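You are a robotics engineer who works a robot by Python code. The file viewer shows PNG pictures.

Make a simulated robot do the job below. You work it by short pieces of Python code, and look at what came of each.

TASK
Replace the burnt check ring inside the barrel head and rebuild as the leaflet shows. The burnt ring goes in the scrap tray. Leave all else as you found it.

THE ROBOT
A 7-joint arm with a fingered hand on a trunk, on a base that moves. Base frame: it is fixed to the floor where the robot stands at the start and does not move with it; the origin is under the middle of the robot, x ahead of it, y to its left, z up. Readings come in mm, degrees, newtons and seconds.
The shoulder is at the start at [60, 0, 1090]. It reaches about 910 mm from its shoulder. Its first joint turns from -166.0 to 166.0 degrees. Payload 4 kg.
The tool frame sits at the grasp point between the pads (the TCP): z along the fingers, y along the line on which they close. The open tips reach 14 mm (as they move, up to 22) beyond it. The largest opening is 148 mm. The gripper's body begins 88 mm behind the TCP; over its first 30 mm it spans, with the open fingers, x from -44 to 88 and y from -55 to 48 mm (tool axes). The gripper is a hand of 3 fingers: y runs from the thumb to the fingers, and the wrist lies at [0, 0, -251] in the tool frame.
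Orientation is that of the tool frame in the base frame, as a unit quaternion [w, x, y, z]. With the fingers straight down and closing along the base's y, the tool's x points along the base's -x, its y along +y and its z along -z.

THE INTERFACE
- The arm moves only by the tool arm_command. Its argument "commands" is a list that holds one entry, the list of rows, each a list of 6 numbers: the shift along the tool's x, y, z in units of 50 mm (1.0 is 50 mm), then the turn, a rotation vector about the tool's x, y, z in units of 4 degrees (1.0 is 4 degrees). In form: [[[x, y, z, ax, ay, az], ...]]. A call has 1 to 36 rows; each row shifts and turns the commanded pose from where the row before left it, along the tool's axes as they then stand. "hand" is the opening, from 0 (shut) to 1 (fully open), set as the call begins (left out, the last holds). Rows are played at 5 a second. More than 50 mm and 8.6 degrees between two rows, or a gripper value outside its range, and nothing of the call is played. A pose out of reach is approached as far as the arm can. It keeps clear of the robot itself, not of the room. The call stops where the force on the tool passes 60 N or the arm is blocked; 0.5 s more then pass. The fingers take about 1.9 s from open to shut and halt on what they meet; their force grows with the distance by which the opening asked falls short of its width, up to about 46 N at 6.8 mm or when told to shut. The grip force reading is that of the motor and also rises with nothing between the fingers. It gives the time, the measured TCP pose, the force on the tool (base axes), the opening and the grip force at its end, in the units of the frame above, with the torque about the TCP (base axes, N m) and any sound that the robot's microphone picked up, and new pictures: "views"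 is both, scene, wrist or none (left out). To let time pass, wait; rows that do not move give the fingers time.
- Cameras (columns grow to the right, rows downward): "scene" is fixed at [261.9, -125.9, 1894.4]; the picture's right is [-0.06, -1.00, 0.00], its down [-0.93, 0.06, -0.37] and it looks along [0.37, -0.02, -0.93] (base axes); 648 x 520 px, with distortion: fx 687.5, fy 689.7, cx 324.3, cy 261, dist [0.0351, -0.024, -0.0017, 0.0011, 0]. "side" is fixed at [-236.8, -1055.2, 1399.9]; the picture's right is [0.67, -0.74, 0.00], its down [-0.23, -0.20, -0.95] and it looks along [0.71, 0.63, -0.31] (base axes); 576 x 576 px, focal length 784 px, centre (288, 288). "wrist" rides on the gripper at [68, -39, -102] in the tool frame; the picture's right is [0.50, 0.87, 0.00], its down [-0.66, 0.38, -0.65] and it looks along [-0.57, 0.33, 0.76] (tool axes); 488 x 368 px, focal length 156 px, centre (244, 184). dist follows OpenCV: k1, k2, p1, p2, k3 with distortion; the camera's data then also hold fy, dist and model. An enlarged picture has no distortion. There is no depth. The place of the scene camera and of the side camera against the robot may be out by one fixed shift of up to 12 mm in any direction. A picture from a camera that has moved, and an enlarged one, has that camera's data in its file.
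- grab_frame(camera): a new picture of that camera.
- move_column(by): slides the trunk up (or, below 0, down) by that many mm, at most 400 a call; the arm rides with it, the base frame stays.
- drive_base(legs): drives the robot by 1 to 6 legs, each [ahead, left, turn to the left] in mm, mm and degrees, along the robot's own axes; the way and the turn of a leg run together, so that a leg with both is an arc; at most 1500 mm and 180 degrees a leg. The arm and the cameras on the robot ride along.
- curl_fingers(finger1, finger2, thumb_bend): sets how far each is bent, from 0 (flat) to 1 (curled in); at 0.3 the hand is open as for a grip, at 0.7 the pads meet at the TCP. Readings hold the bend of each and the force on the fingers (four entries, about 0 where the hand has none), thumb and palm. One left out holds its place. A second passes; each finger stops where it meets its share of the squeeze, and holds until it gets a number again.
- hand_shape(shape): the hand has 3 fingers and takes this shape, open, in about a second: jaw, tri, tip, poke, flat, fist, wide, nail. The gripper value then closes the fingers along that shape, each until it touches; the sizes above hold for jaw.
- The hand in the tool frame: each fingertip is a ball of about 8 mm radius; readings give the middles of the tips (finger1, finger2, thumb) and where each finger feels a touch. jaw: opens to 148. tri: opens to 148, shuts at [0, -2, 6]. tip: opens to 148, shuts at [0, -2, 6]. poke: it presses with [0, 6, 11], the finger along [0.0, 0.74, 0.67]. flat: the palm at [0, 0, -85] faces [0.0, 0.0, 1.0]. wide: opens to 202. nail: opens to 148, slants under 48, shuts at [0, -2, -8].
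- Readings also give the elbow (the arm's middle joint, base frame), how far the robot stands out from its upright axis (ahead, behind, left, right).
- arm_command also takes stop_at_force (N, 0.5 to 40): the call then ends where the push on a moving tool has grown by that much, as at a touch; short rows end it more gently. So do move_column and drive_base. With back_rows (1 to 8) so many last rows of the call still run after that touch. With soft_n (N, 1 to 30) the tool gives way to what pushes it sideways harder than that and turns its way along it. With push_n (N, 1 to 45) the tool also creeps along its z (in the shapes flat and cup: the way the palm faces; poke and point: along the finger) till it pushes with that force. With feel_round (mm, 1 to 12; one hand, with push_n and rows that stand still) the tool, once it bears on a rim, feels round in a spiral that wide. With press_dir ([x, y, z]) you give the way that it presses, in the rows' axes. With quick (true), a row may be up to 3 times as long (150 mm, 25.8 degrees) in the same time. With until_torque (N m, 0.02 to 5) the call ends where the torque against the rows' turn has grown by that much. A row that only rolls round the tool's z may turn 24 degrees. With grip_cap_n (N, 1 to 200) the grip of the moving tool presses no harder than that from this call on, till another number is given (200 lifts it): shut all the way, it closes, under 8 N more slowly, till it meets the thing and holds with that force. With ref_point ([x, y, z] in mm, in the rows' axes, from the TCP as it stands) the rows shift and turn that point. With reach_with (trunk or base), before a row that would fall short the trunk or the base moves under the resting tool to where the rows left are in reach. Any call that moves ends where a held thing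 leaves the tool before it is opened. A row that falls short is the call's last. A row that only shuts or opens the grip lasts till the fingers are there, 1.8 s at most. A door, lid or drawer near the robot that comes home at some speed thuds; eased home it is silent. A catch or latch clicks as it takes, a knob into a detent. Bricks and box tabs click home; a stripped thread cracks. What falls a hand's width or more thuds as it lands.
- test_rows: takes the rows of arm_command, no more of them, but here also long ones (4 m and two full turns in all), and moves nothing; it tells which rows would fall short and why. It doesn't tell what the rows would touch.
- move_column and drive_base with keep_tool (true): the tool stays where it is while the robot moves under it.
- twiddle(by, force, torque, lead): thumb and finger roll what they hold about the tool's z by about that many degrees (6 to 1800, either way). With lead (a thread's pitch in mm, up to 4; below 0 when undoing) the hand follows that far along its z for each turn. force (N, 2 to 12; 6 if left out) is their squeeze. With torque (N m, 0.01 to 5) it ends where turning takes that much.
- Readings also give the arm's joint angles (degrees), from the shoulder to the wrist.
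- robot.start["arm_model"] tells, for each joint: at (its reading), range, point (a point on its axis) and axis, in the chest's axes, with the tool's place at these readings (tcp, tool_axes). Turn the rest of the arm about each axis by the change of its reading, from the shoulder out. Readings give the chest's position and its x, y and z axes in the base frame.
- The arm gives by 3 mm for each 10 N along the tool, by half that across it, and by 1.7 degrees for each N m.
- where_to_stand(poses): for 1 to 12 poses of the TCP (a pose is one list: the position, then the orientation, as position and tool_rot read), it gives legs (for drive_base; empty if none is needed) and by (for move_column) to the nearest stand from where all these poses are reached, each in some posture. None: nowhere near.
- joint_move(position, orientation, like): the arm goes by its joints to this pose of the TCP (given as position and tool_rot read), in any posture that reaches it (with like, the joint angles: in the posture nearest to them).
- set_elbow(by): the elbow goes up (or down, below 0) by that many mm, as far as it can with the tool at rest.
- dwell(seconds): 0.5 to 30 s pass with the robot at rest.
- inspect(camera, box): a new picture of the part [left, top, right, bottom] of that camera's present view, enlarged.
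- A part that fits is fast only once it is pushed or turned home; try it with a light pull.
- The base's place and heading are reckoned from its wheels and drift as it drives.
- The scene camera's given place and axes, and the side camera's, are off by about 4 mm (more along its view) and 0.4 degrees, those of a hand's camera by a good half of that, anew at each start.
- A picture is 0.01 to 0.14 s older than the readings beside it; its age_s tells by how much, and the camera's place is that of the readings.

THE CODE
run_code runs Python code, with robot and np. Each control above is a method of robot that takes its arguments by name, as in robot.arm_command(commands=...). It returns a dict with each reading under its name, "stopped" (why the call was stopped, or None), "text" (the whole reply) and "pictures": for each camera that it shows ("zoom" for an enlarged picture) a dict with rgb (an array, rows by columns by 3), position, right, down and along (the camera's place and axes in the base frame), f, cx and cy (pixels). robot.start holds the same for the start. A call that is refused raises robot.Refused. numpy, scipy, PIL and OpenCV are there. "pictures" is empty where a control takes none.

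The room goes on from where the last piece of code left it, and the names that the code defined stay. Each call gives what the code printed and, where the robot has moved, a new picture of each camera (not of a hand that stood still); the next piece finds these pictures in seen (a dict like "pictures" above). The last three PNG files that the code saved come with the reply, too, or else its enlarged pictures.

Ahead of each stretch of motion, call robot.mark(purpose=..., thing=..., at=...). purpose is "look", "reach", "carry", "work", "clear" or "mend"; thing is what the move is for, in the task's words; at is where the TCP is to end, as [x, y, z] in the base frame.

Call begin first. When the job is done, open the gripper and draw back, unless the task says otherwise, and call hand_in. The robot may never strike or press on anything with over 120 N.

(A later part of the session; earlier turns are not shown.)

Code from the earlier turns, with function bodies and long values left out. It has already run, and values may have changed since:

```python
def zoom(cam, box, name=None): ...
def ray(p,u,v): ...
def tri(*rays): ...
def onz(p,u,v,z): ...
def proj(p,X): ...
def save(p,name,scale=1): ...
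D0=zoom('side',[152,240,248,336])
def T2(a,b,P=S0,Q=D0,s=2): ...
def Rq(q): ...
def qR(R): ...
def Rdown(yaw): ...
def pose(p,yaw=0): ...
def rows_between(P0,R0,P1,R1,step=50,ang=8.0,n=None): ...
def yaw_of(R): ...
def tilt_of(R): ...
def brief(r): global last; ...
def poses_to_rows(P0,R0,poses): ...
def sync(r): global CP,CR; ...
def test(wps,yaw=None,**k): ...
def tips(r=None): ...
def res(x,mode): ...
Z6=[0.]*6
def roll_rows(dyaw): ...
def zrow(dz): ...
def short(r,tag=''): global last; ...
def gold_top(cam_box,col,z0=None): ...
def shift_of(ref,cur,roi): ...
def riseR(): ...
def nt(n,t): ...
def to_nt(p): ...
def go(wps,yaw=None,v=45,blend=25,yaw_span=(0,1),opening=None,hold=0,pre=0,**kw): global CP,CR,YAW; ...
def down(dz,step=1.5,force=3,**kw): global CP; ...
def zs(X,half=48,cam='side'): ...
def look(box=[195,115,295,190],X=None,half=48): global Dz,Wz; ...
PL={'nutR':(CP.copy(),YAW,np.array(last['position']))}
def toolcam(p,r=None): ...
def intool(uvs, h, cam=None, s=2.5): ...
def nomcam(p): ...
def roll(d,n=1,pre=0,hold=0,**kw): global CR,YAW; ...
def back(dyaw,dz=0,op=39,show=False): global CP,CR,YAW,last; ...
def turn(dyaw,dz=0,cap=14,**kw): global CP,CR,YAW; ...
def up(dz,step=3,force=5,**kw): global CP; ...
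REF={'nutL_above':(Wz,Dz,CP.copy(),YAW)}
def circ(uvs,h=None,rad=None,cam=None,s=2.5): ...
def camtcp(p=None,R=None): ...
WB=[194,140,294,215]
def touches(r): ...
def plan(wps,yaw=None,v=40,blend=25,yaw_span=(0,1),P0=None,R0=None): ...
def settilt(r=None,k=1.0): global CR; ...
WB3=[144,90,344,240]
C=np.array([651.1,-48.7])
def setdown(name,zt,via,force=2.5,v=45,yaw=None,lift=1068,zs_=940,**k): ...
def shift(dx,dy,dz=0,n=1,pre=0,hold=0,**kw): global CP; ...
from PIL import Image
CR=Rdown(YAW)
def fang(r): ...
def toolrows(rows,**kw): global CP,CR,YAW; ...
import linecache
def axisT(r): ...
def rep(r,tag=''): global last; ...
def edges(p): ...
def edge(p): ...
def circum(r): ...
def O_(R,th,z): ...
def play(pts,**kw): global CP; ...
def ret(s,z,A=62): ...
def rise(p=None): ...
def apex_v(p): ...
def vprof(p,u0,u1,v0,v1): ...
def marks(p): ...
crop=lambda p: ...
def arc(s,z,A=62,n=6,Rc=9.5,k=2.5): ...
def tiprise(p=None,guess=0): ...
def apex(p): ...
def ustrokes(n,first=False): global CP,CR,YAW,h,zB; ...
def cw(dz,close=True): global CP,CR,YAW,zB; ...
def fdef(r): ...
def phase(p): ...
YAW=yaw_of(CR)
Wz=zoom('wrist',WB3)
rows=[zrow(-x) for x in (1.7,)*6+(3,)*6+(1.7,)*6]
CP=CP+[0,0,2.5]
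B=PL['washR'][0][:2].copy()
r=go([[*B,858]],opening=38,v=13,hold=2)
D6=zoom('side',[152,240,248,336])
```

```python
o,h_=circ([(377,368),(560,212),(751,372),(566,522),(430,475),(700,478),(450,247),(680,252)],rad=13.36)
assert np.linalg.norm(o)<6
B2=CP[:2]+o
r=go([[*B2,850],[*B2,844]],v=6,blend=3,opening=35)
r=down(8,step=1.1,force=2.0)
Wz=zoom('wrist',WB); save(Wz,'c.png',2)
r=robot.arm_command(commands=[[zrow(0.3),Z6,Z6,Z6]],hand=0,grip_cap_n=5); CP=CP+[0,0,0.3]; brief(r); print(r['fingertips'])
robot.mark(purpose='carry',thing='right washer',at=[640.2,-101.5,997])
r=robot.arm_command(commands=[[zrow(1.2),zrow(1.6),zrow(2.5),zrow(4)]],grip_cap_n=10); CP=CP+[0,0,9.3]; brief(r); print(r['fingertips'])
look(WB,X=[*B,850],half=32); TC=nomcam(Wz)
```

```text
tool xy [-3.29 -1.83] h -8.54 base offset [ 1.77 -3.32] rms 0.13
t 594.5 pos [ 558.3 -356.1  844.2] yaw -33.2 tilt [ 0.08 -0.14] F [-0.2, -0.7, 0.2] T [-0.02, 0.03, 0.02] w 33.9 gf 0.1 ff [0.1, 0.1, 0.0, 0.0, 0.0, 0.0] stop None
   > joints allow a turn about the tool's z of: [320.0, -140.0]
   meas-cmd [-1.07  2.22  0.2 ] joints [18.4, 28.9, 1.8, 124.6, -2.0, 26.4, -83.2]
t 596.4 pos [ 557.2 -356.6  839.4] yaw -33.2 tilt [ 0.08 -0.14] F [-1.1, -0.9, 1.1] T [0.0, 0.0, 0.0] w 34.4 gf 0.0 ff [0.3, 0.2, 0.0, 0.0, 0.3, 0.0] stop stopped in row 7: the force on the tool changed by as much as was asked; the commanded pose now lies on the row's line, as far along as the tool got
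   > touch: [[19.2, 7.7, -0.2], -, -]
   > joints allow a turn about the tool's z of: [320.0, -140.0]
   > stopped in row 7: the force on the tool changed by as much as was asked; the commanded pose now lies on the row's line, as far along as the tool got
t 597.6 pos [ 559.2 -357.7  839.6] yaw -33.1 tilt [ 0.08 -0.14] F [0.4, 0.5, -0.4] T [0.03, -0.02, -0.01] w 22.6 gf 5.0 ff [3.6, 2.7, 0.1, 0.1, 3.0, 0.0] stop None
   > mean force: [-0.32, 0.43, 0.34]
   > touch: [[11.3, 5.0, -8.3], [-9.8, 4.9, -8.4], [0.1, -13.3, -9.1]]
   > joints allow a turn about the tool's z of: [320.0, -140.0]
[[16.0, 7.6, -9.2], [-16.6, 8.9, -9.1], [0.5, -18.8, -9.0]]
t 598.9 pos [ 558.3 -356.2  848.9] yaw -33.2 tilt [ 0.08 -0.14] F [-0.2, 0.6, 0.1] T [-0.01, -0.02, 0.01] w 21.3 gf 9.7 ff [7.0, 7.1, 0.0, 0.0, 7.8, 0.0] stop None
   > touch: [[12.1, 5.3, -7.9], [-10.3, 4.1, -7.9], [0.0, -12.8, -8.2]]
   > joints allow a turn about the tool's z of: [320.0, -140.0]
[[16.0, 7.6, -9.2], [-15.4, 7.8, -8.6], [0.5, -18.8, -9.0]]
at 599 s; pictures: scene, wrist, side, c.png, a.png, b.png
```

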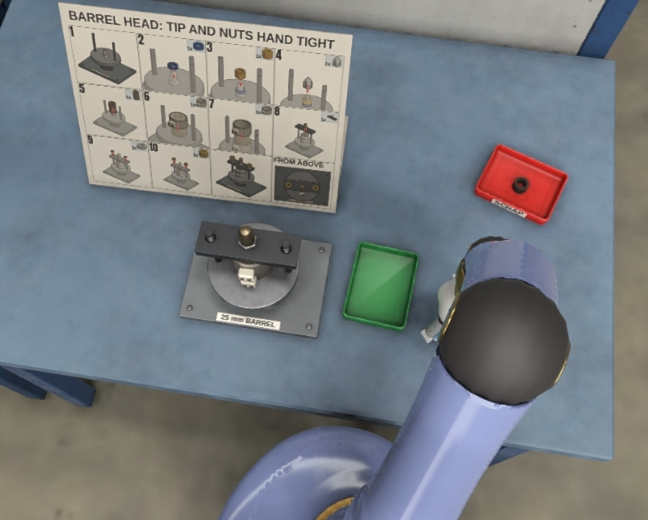

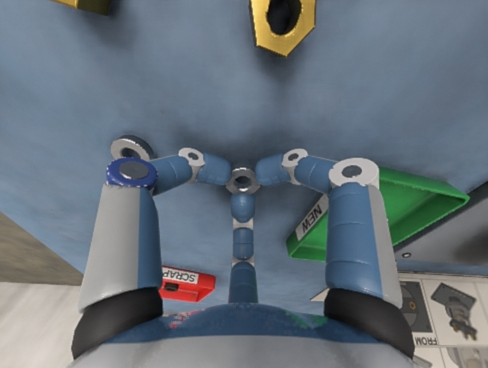

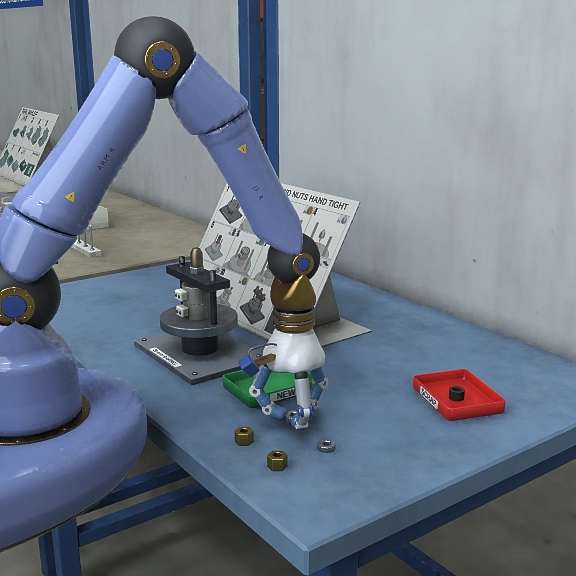

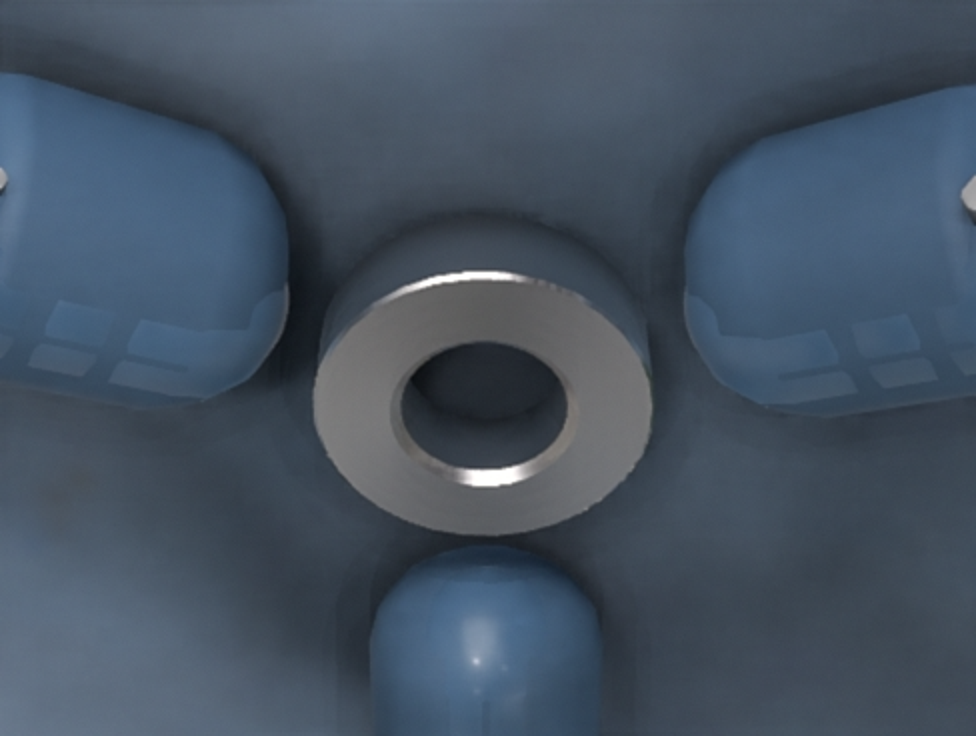

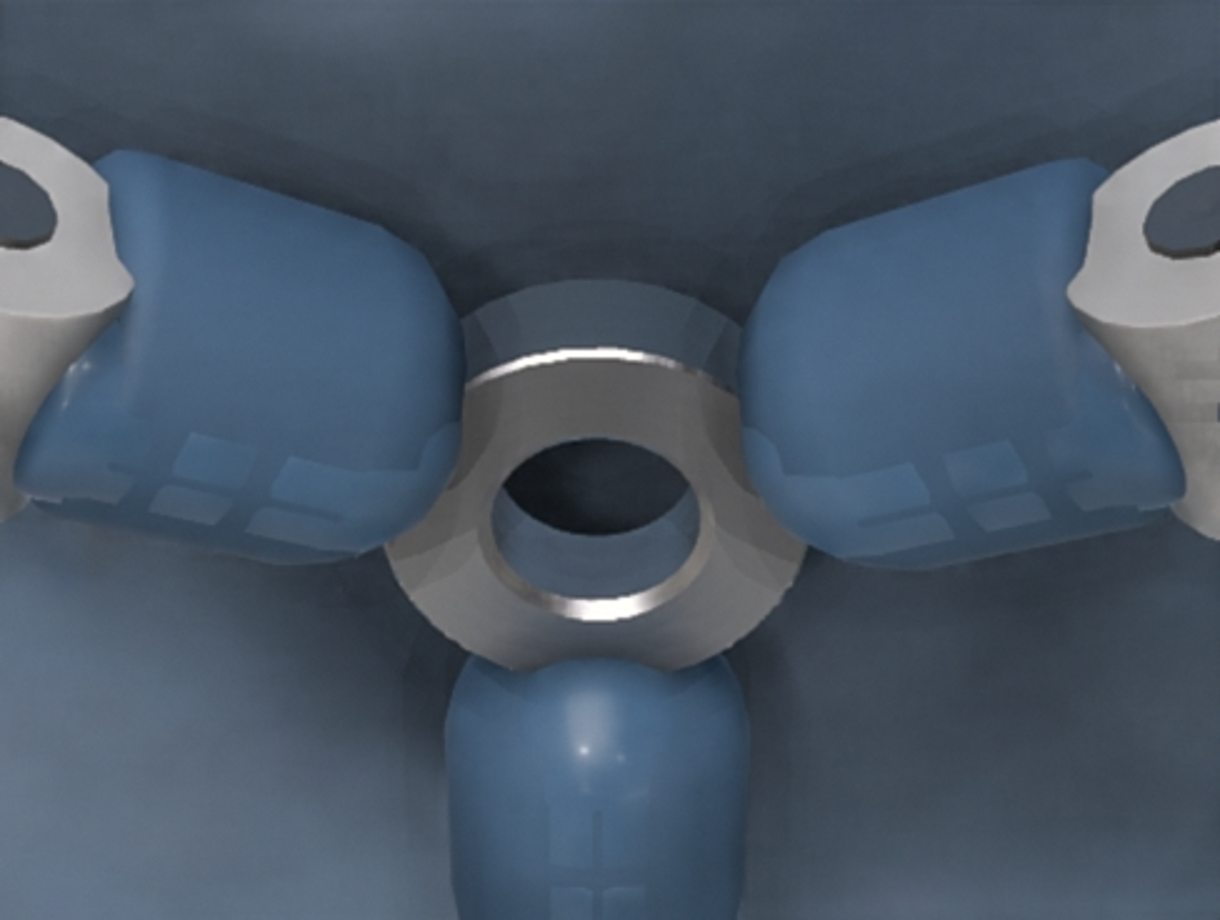

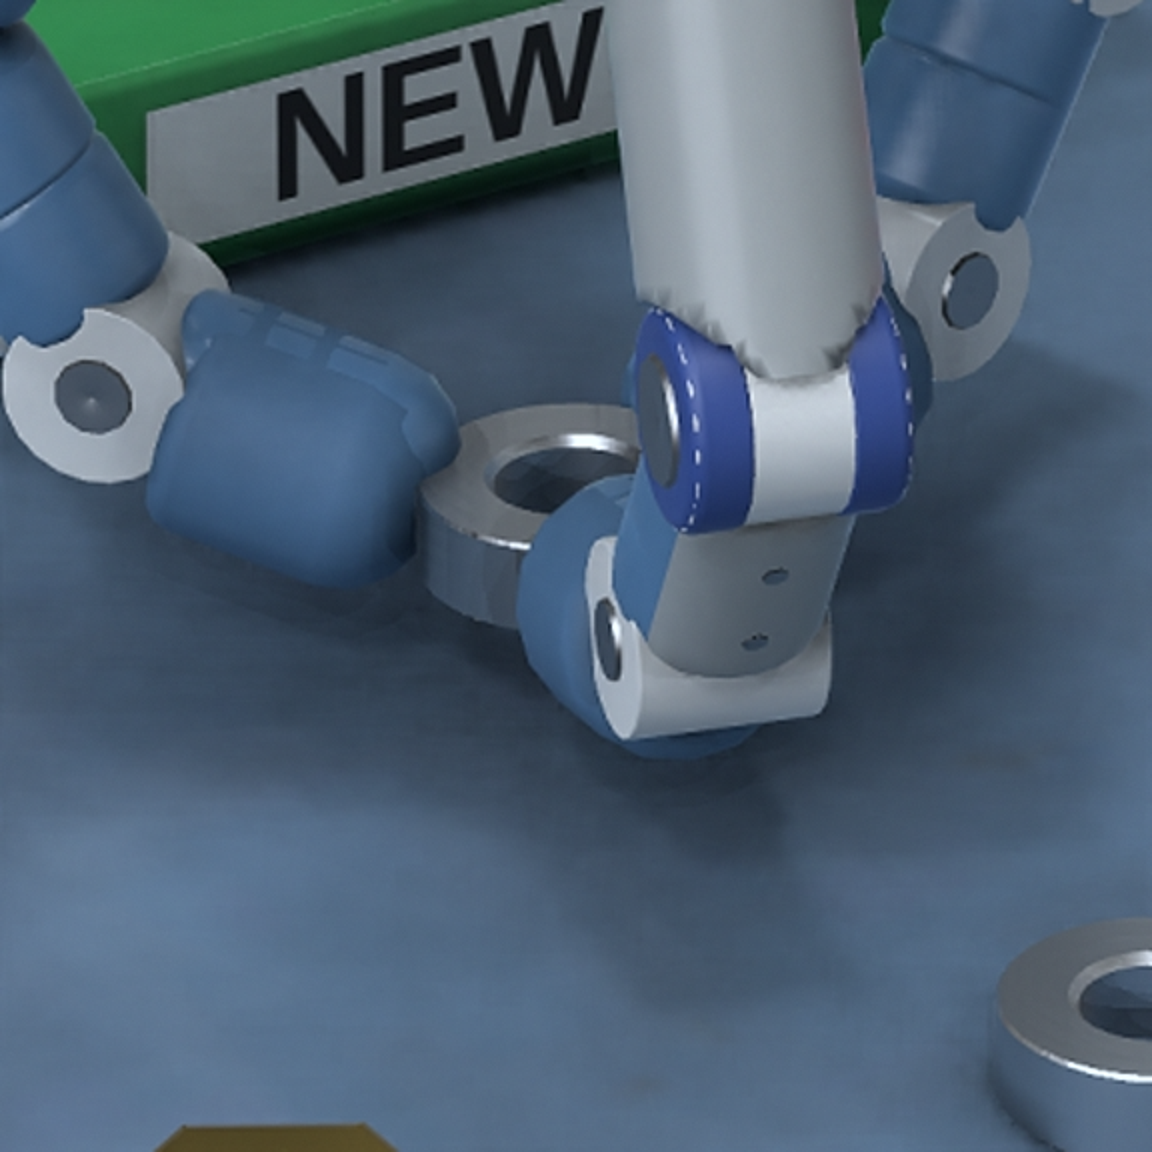

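```python
CP=CP+[-0.6,1.6,0]
T_=np.array([639.8,-101.5])
r=go([[*CP[:2],920],[615,-200,1037],[*T_,1047],[*T_,1018]],v=40,blend=25)
look(WB,X=[*T_,1010],half=48); TC=nomcam(Wz)
save(REF['washR_above'][0],'c.png',2.5)
```

```text
t 602.1 pos [ 639.2 -103.6 1018.8] yaw -33.1 tilt [ 0.04 -0.25] F [-0.5, 0.8, -0.3] T [0.03, 0.02, 0.01] w 21.1 gf 9.1 ff [7.0, 7.1, 0.0, 0.0, 9.2, 0.1] stop None
   > touch: [[12.3, 4.2, -6.7], [-11.1, 3.7, -9.0], [-0.4, -13.0, -8.5]]
   > joints allow a turn about the tool's z of: [220.0, -180.0]
   meas-cmd [-0.6 -2.1  0.8] joints [-8.3, 15.2, 16.1, 106.8, -5.0, 58.6, -41.6]
at 602 s; pictures: scene, wrist, side, a.png, b.png, c.png
```

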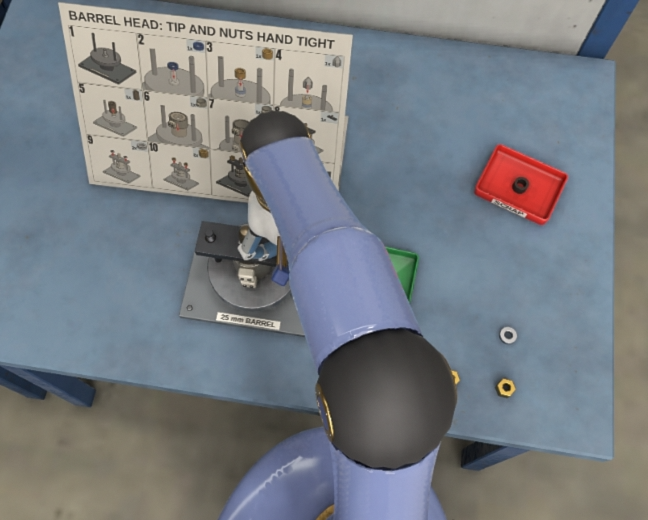

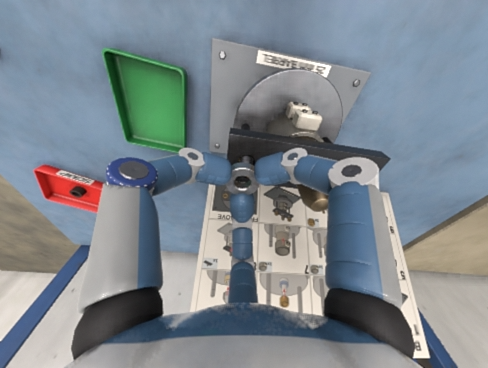

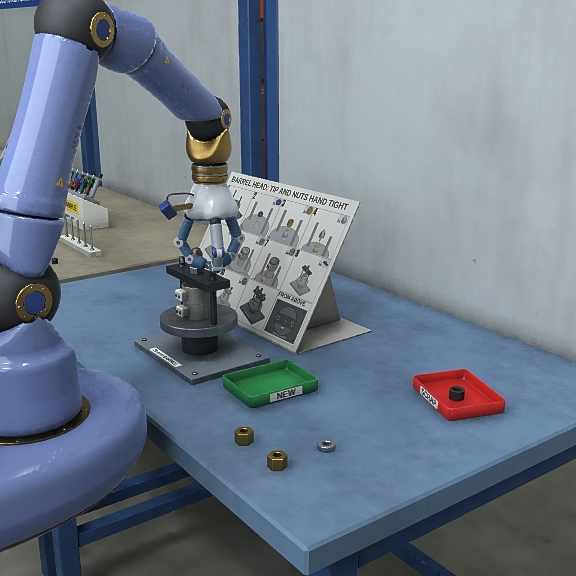

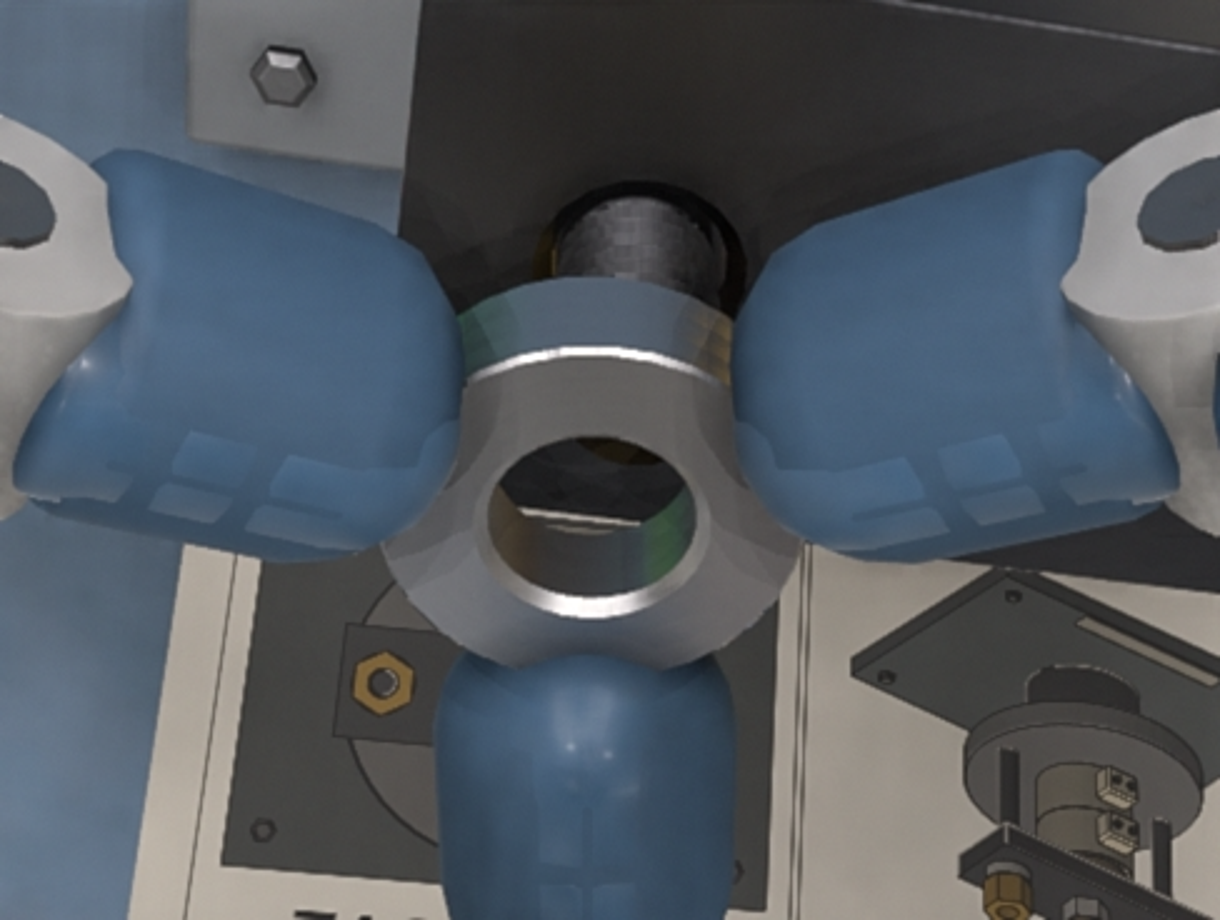

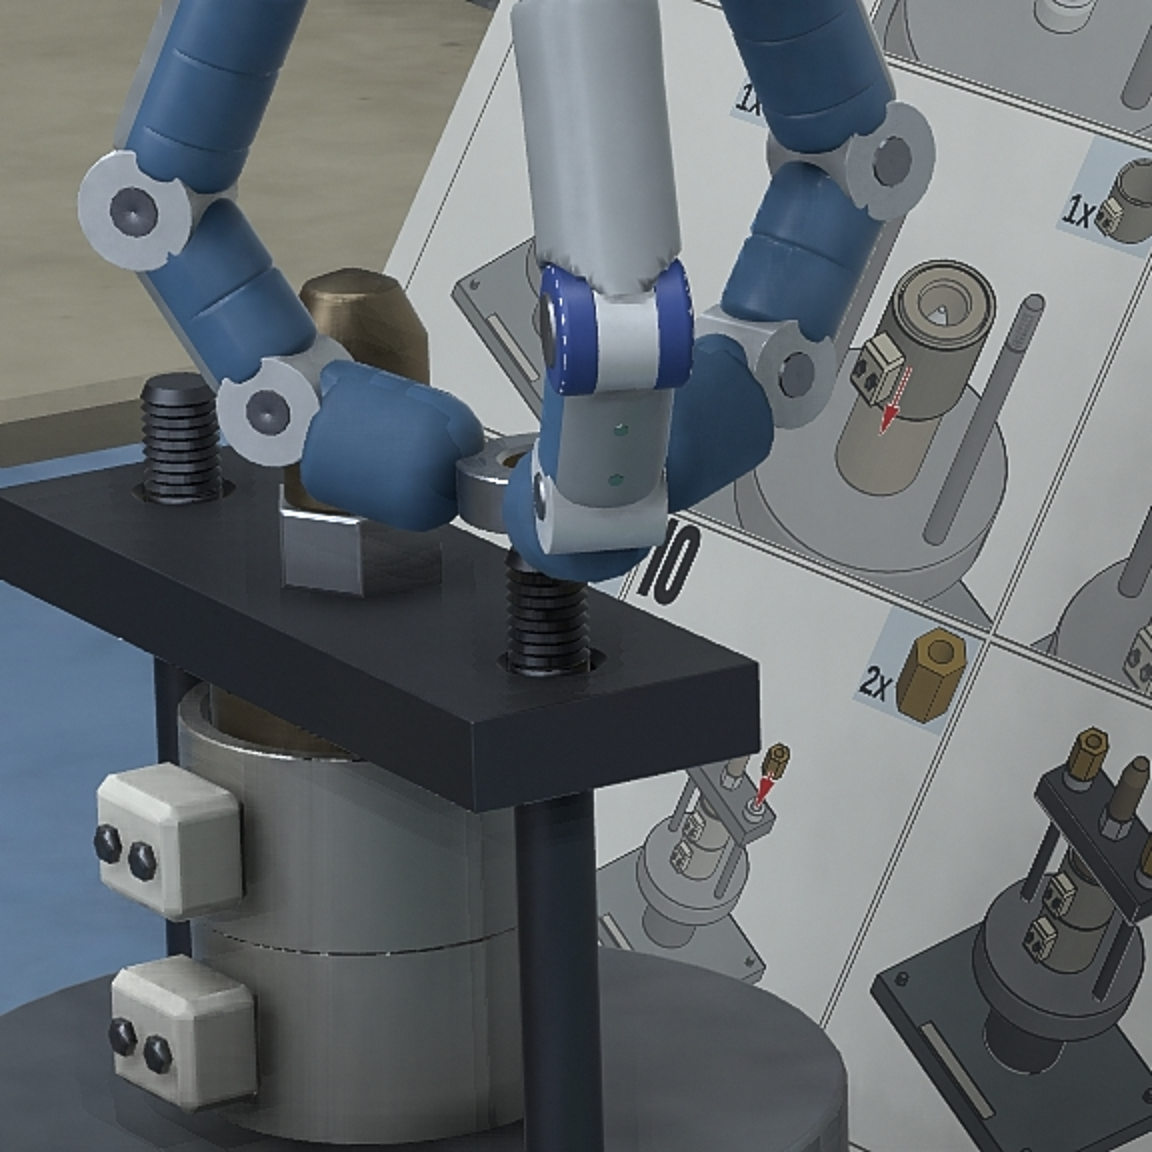

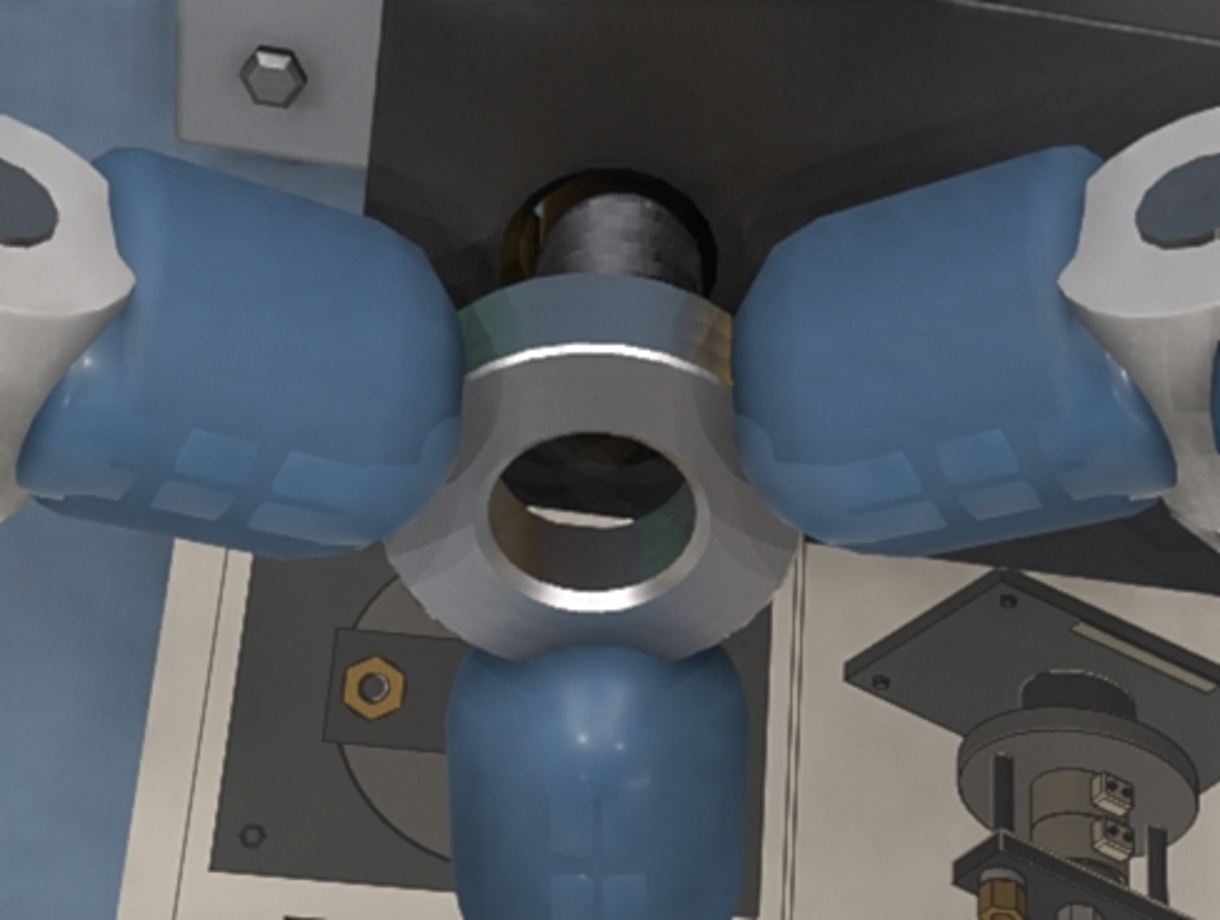

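```python
import inspect as _i, linecache
print(CP,YAW)
look(WB,[640,-101.5,1012],40)
```

```text
[ 639.8 -101.5 1018. ] -33
at 602 s; pictures: a.png, b.png
```

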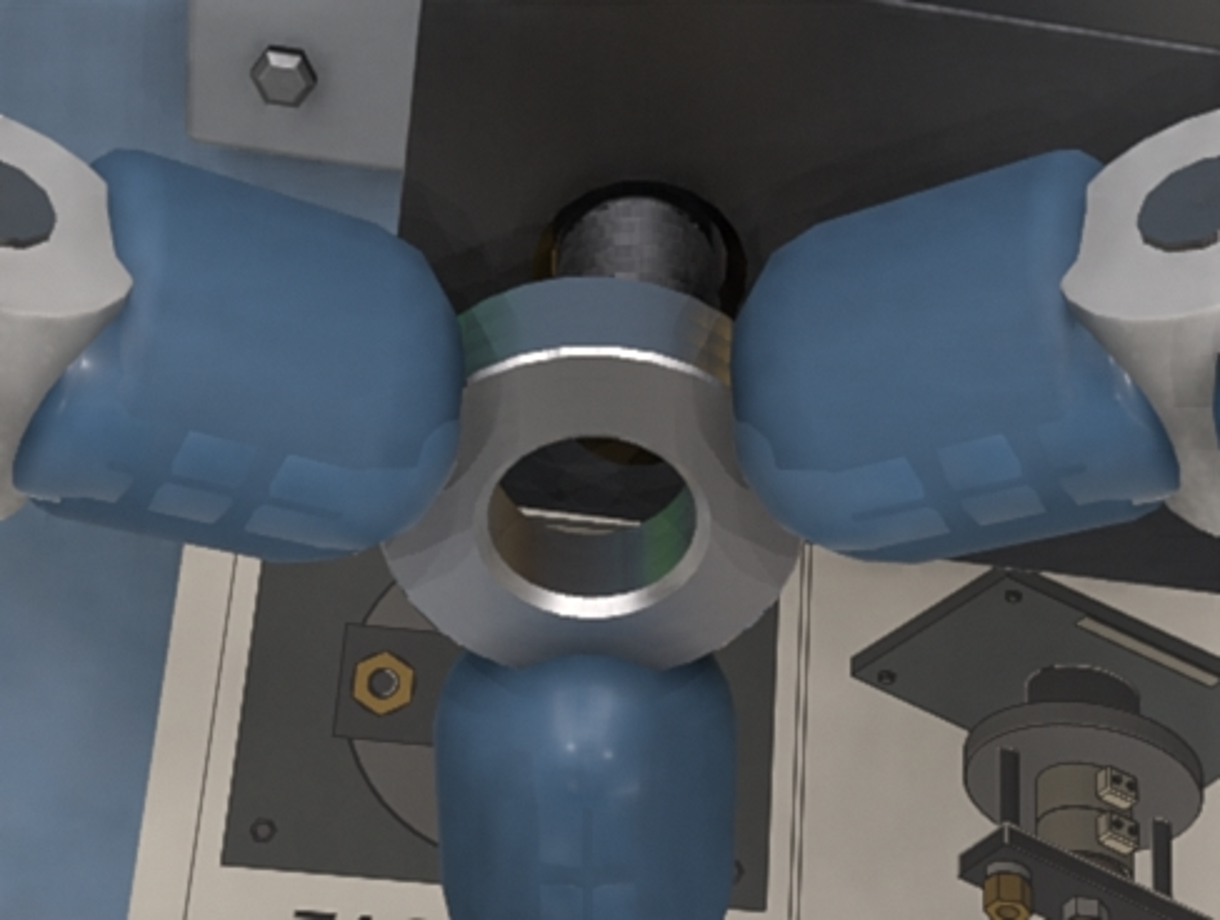

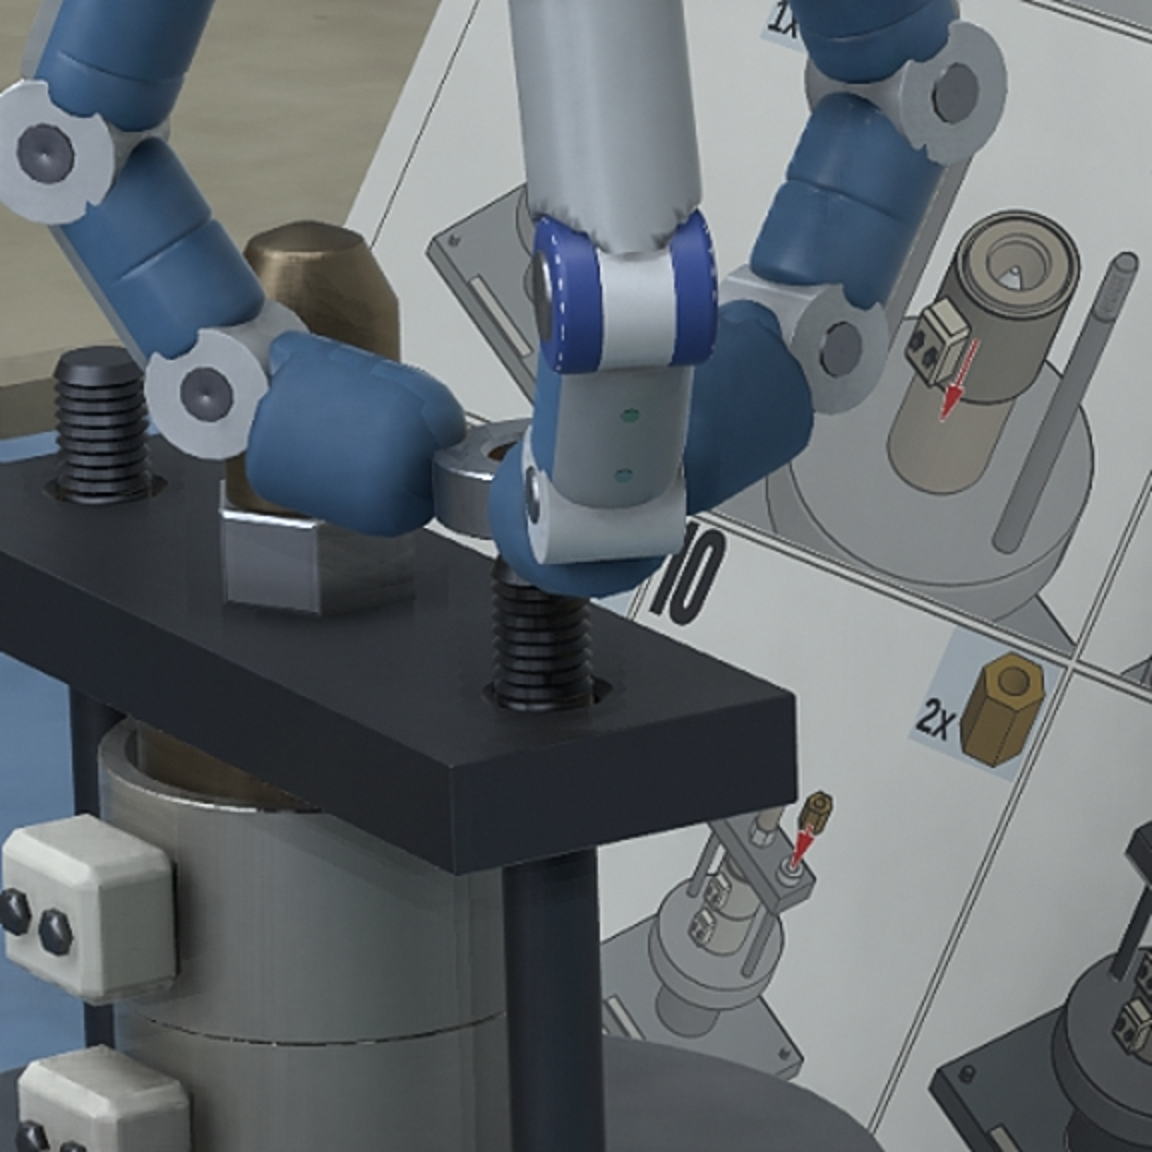

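```python
robot.mark(purpose='carry',thing='right washer',at=[642,-98.7,996])
last=shift(2.3,2.7,-1.0,n=2,hold=1)
look(WB,[640,-101.5,1012],40)
```

```text
t 602.8 pos [ 641.2  -99.9 1017.9] yaw -33.2 tilt [ 0.04 -0.25] F [0.2, 0.3, 0.6] T [0.02, 0.0, 0.01] w 21.1 gf 10.0 ff [7.7, 6.3, 0.1, 0.1, 9.9, 0.0] stop None
   > touch: [[11.6, 3.0, -8.7], [-11.2, 4.3, -9.0], [0.1, -13.4, -8.6]]
   > joints allow a turn about the tool's z of: [220.0, -180.0]
at 603 s; pictures: scene, wrist, side, a.png, b.png
```

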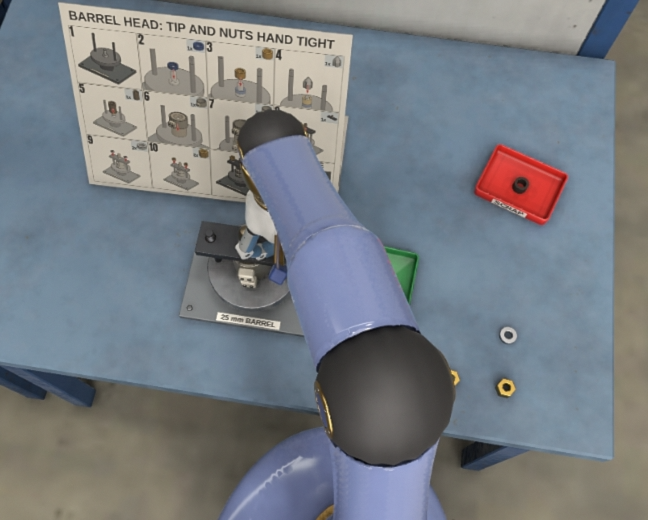

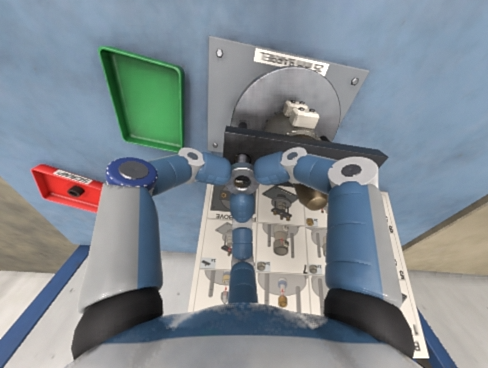

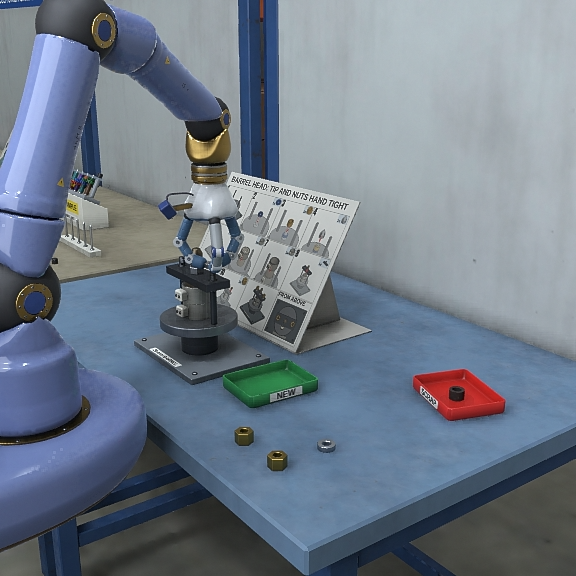

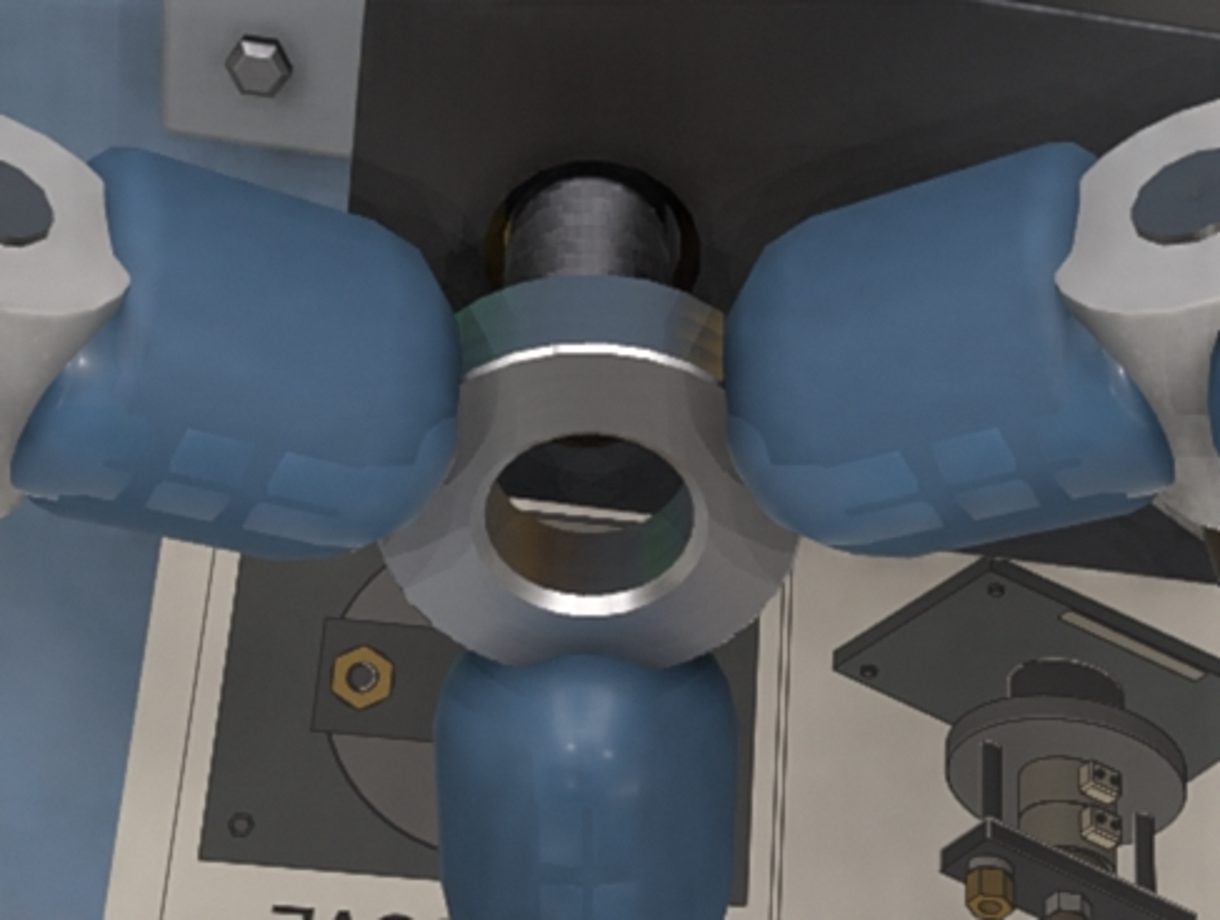

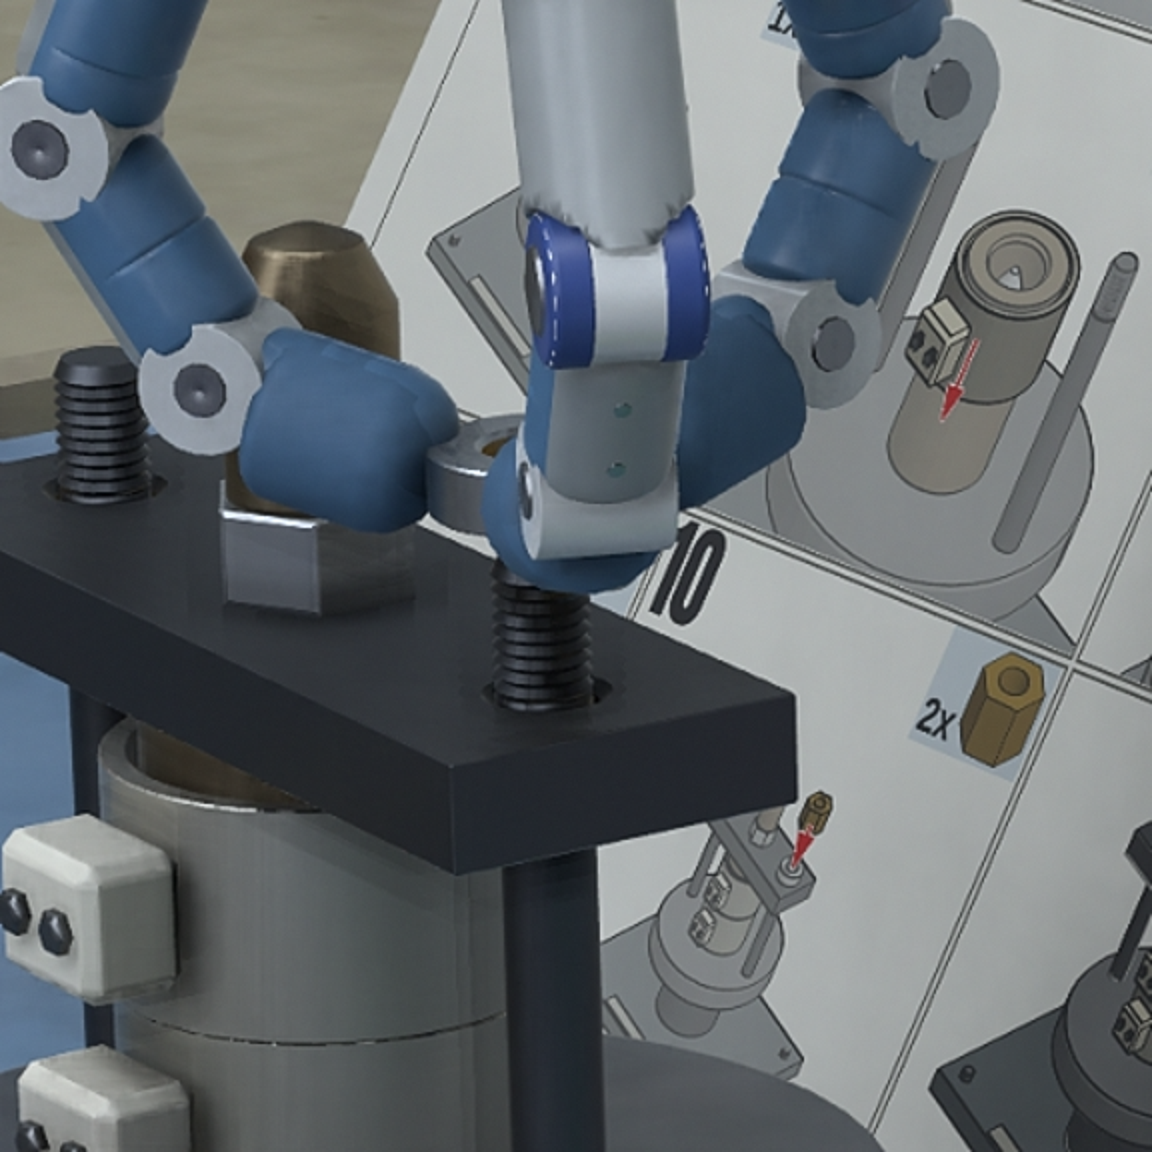

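```python
d=CR.T@np.array([1.3,0,-2.0])/50
rows=[[*map(float,d),0,0,0]]+[zrow(-1.5)]*12
r=robot.arm_command(commands=[rows],stop_at_force=2.5); last=r
if r['stopped']: CP=np.array([CP[0]+1.3,CP[1],r['position'][2]])
else: CP=CP+[1.3,0,-20]
brief(r); print(CP)
look(WB,[640,-101.5,1012],40)
```

```text
t 604.8 pos [ 642.4  -99.3 1010.8] yaw -33.2 tilt [ 0.08 -0.14] F [0.4, -0.6, 0.6] T [-0.03, 0.04, -0.02] w 21.1 gf 9.8 ff [7.8, 6.2, 0.0, 0.1, 12.0, 0.0] stop stopped in row 7: the force on the tool changed by as much as was asked; the commanded pose now lies on the row's line, as far along as the tool got
   > touch: [[12.3, 4.0, -8.0], [-11.7, 4.1, -8.7], [1.3, -14.5, -7.6]]
   > joints allow a turn about the tool's z of: [270.0, -180.0]
   > stopped in row 7: the force on the tool changed by as much as was asked; the commanded pose now lies on the row's line, as far along as the tool got
[ 643.4  -98.8 1010.8]
at 605 s; pictures: scene, wrist, side, a.png, b.png
```

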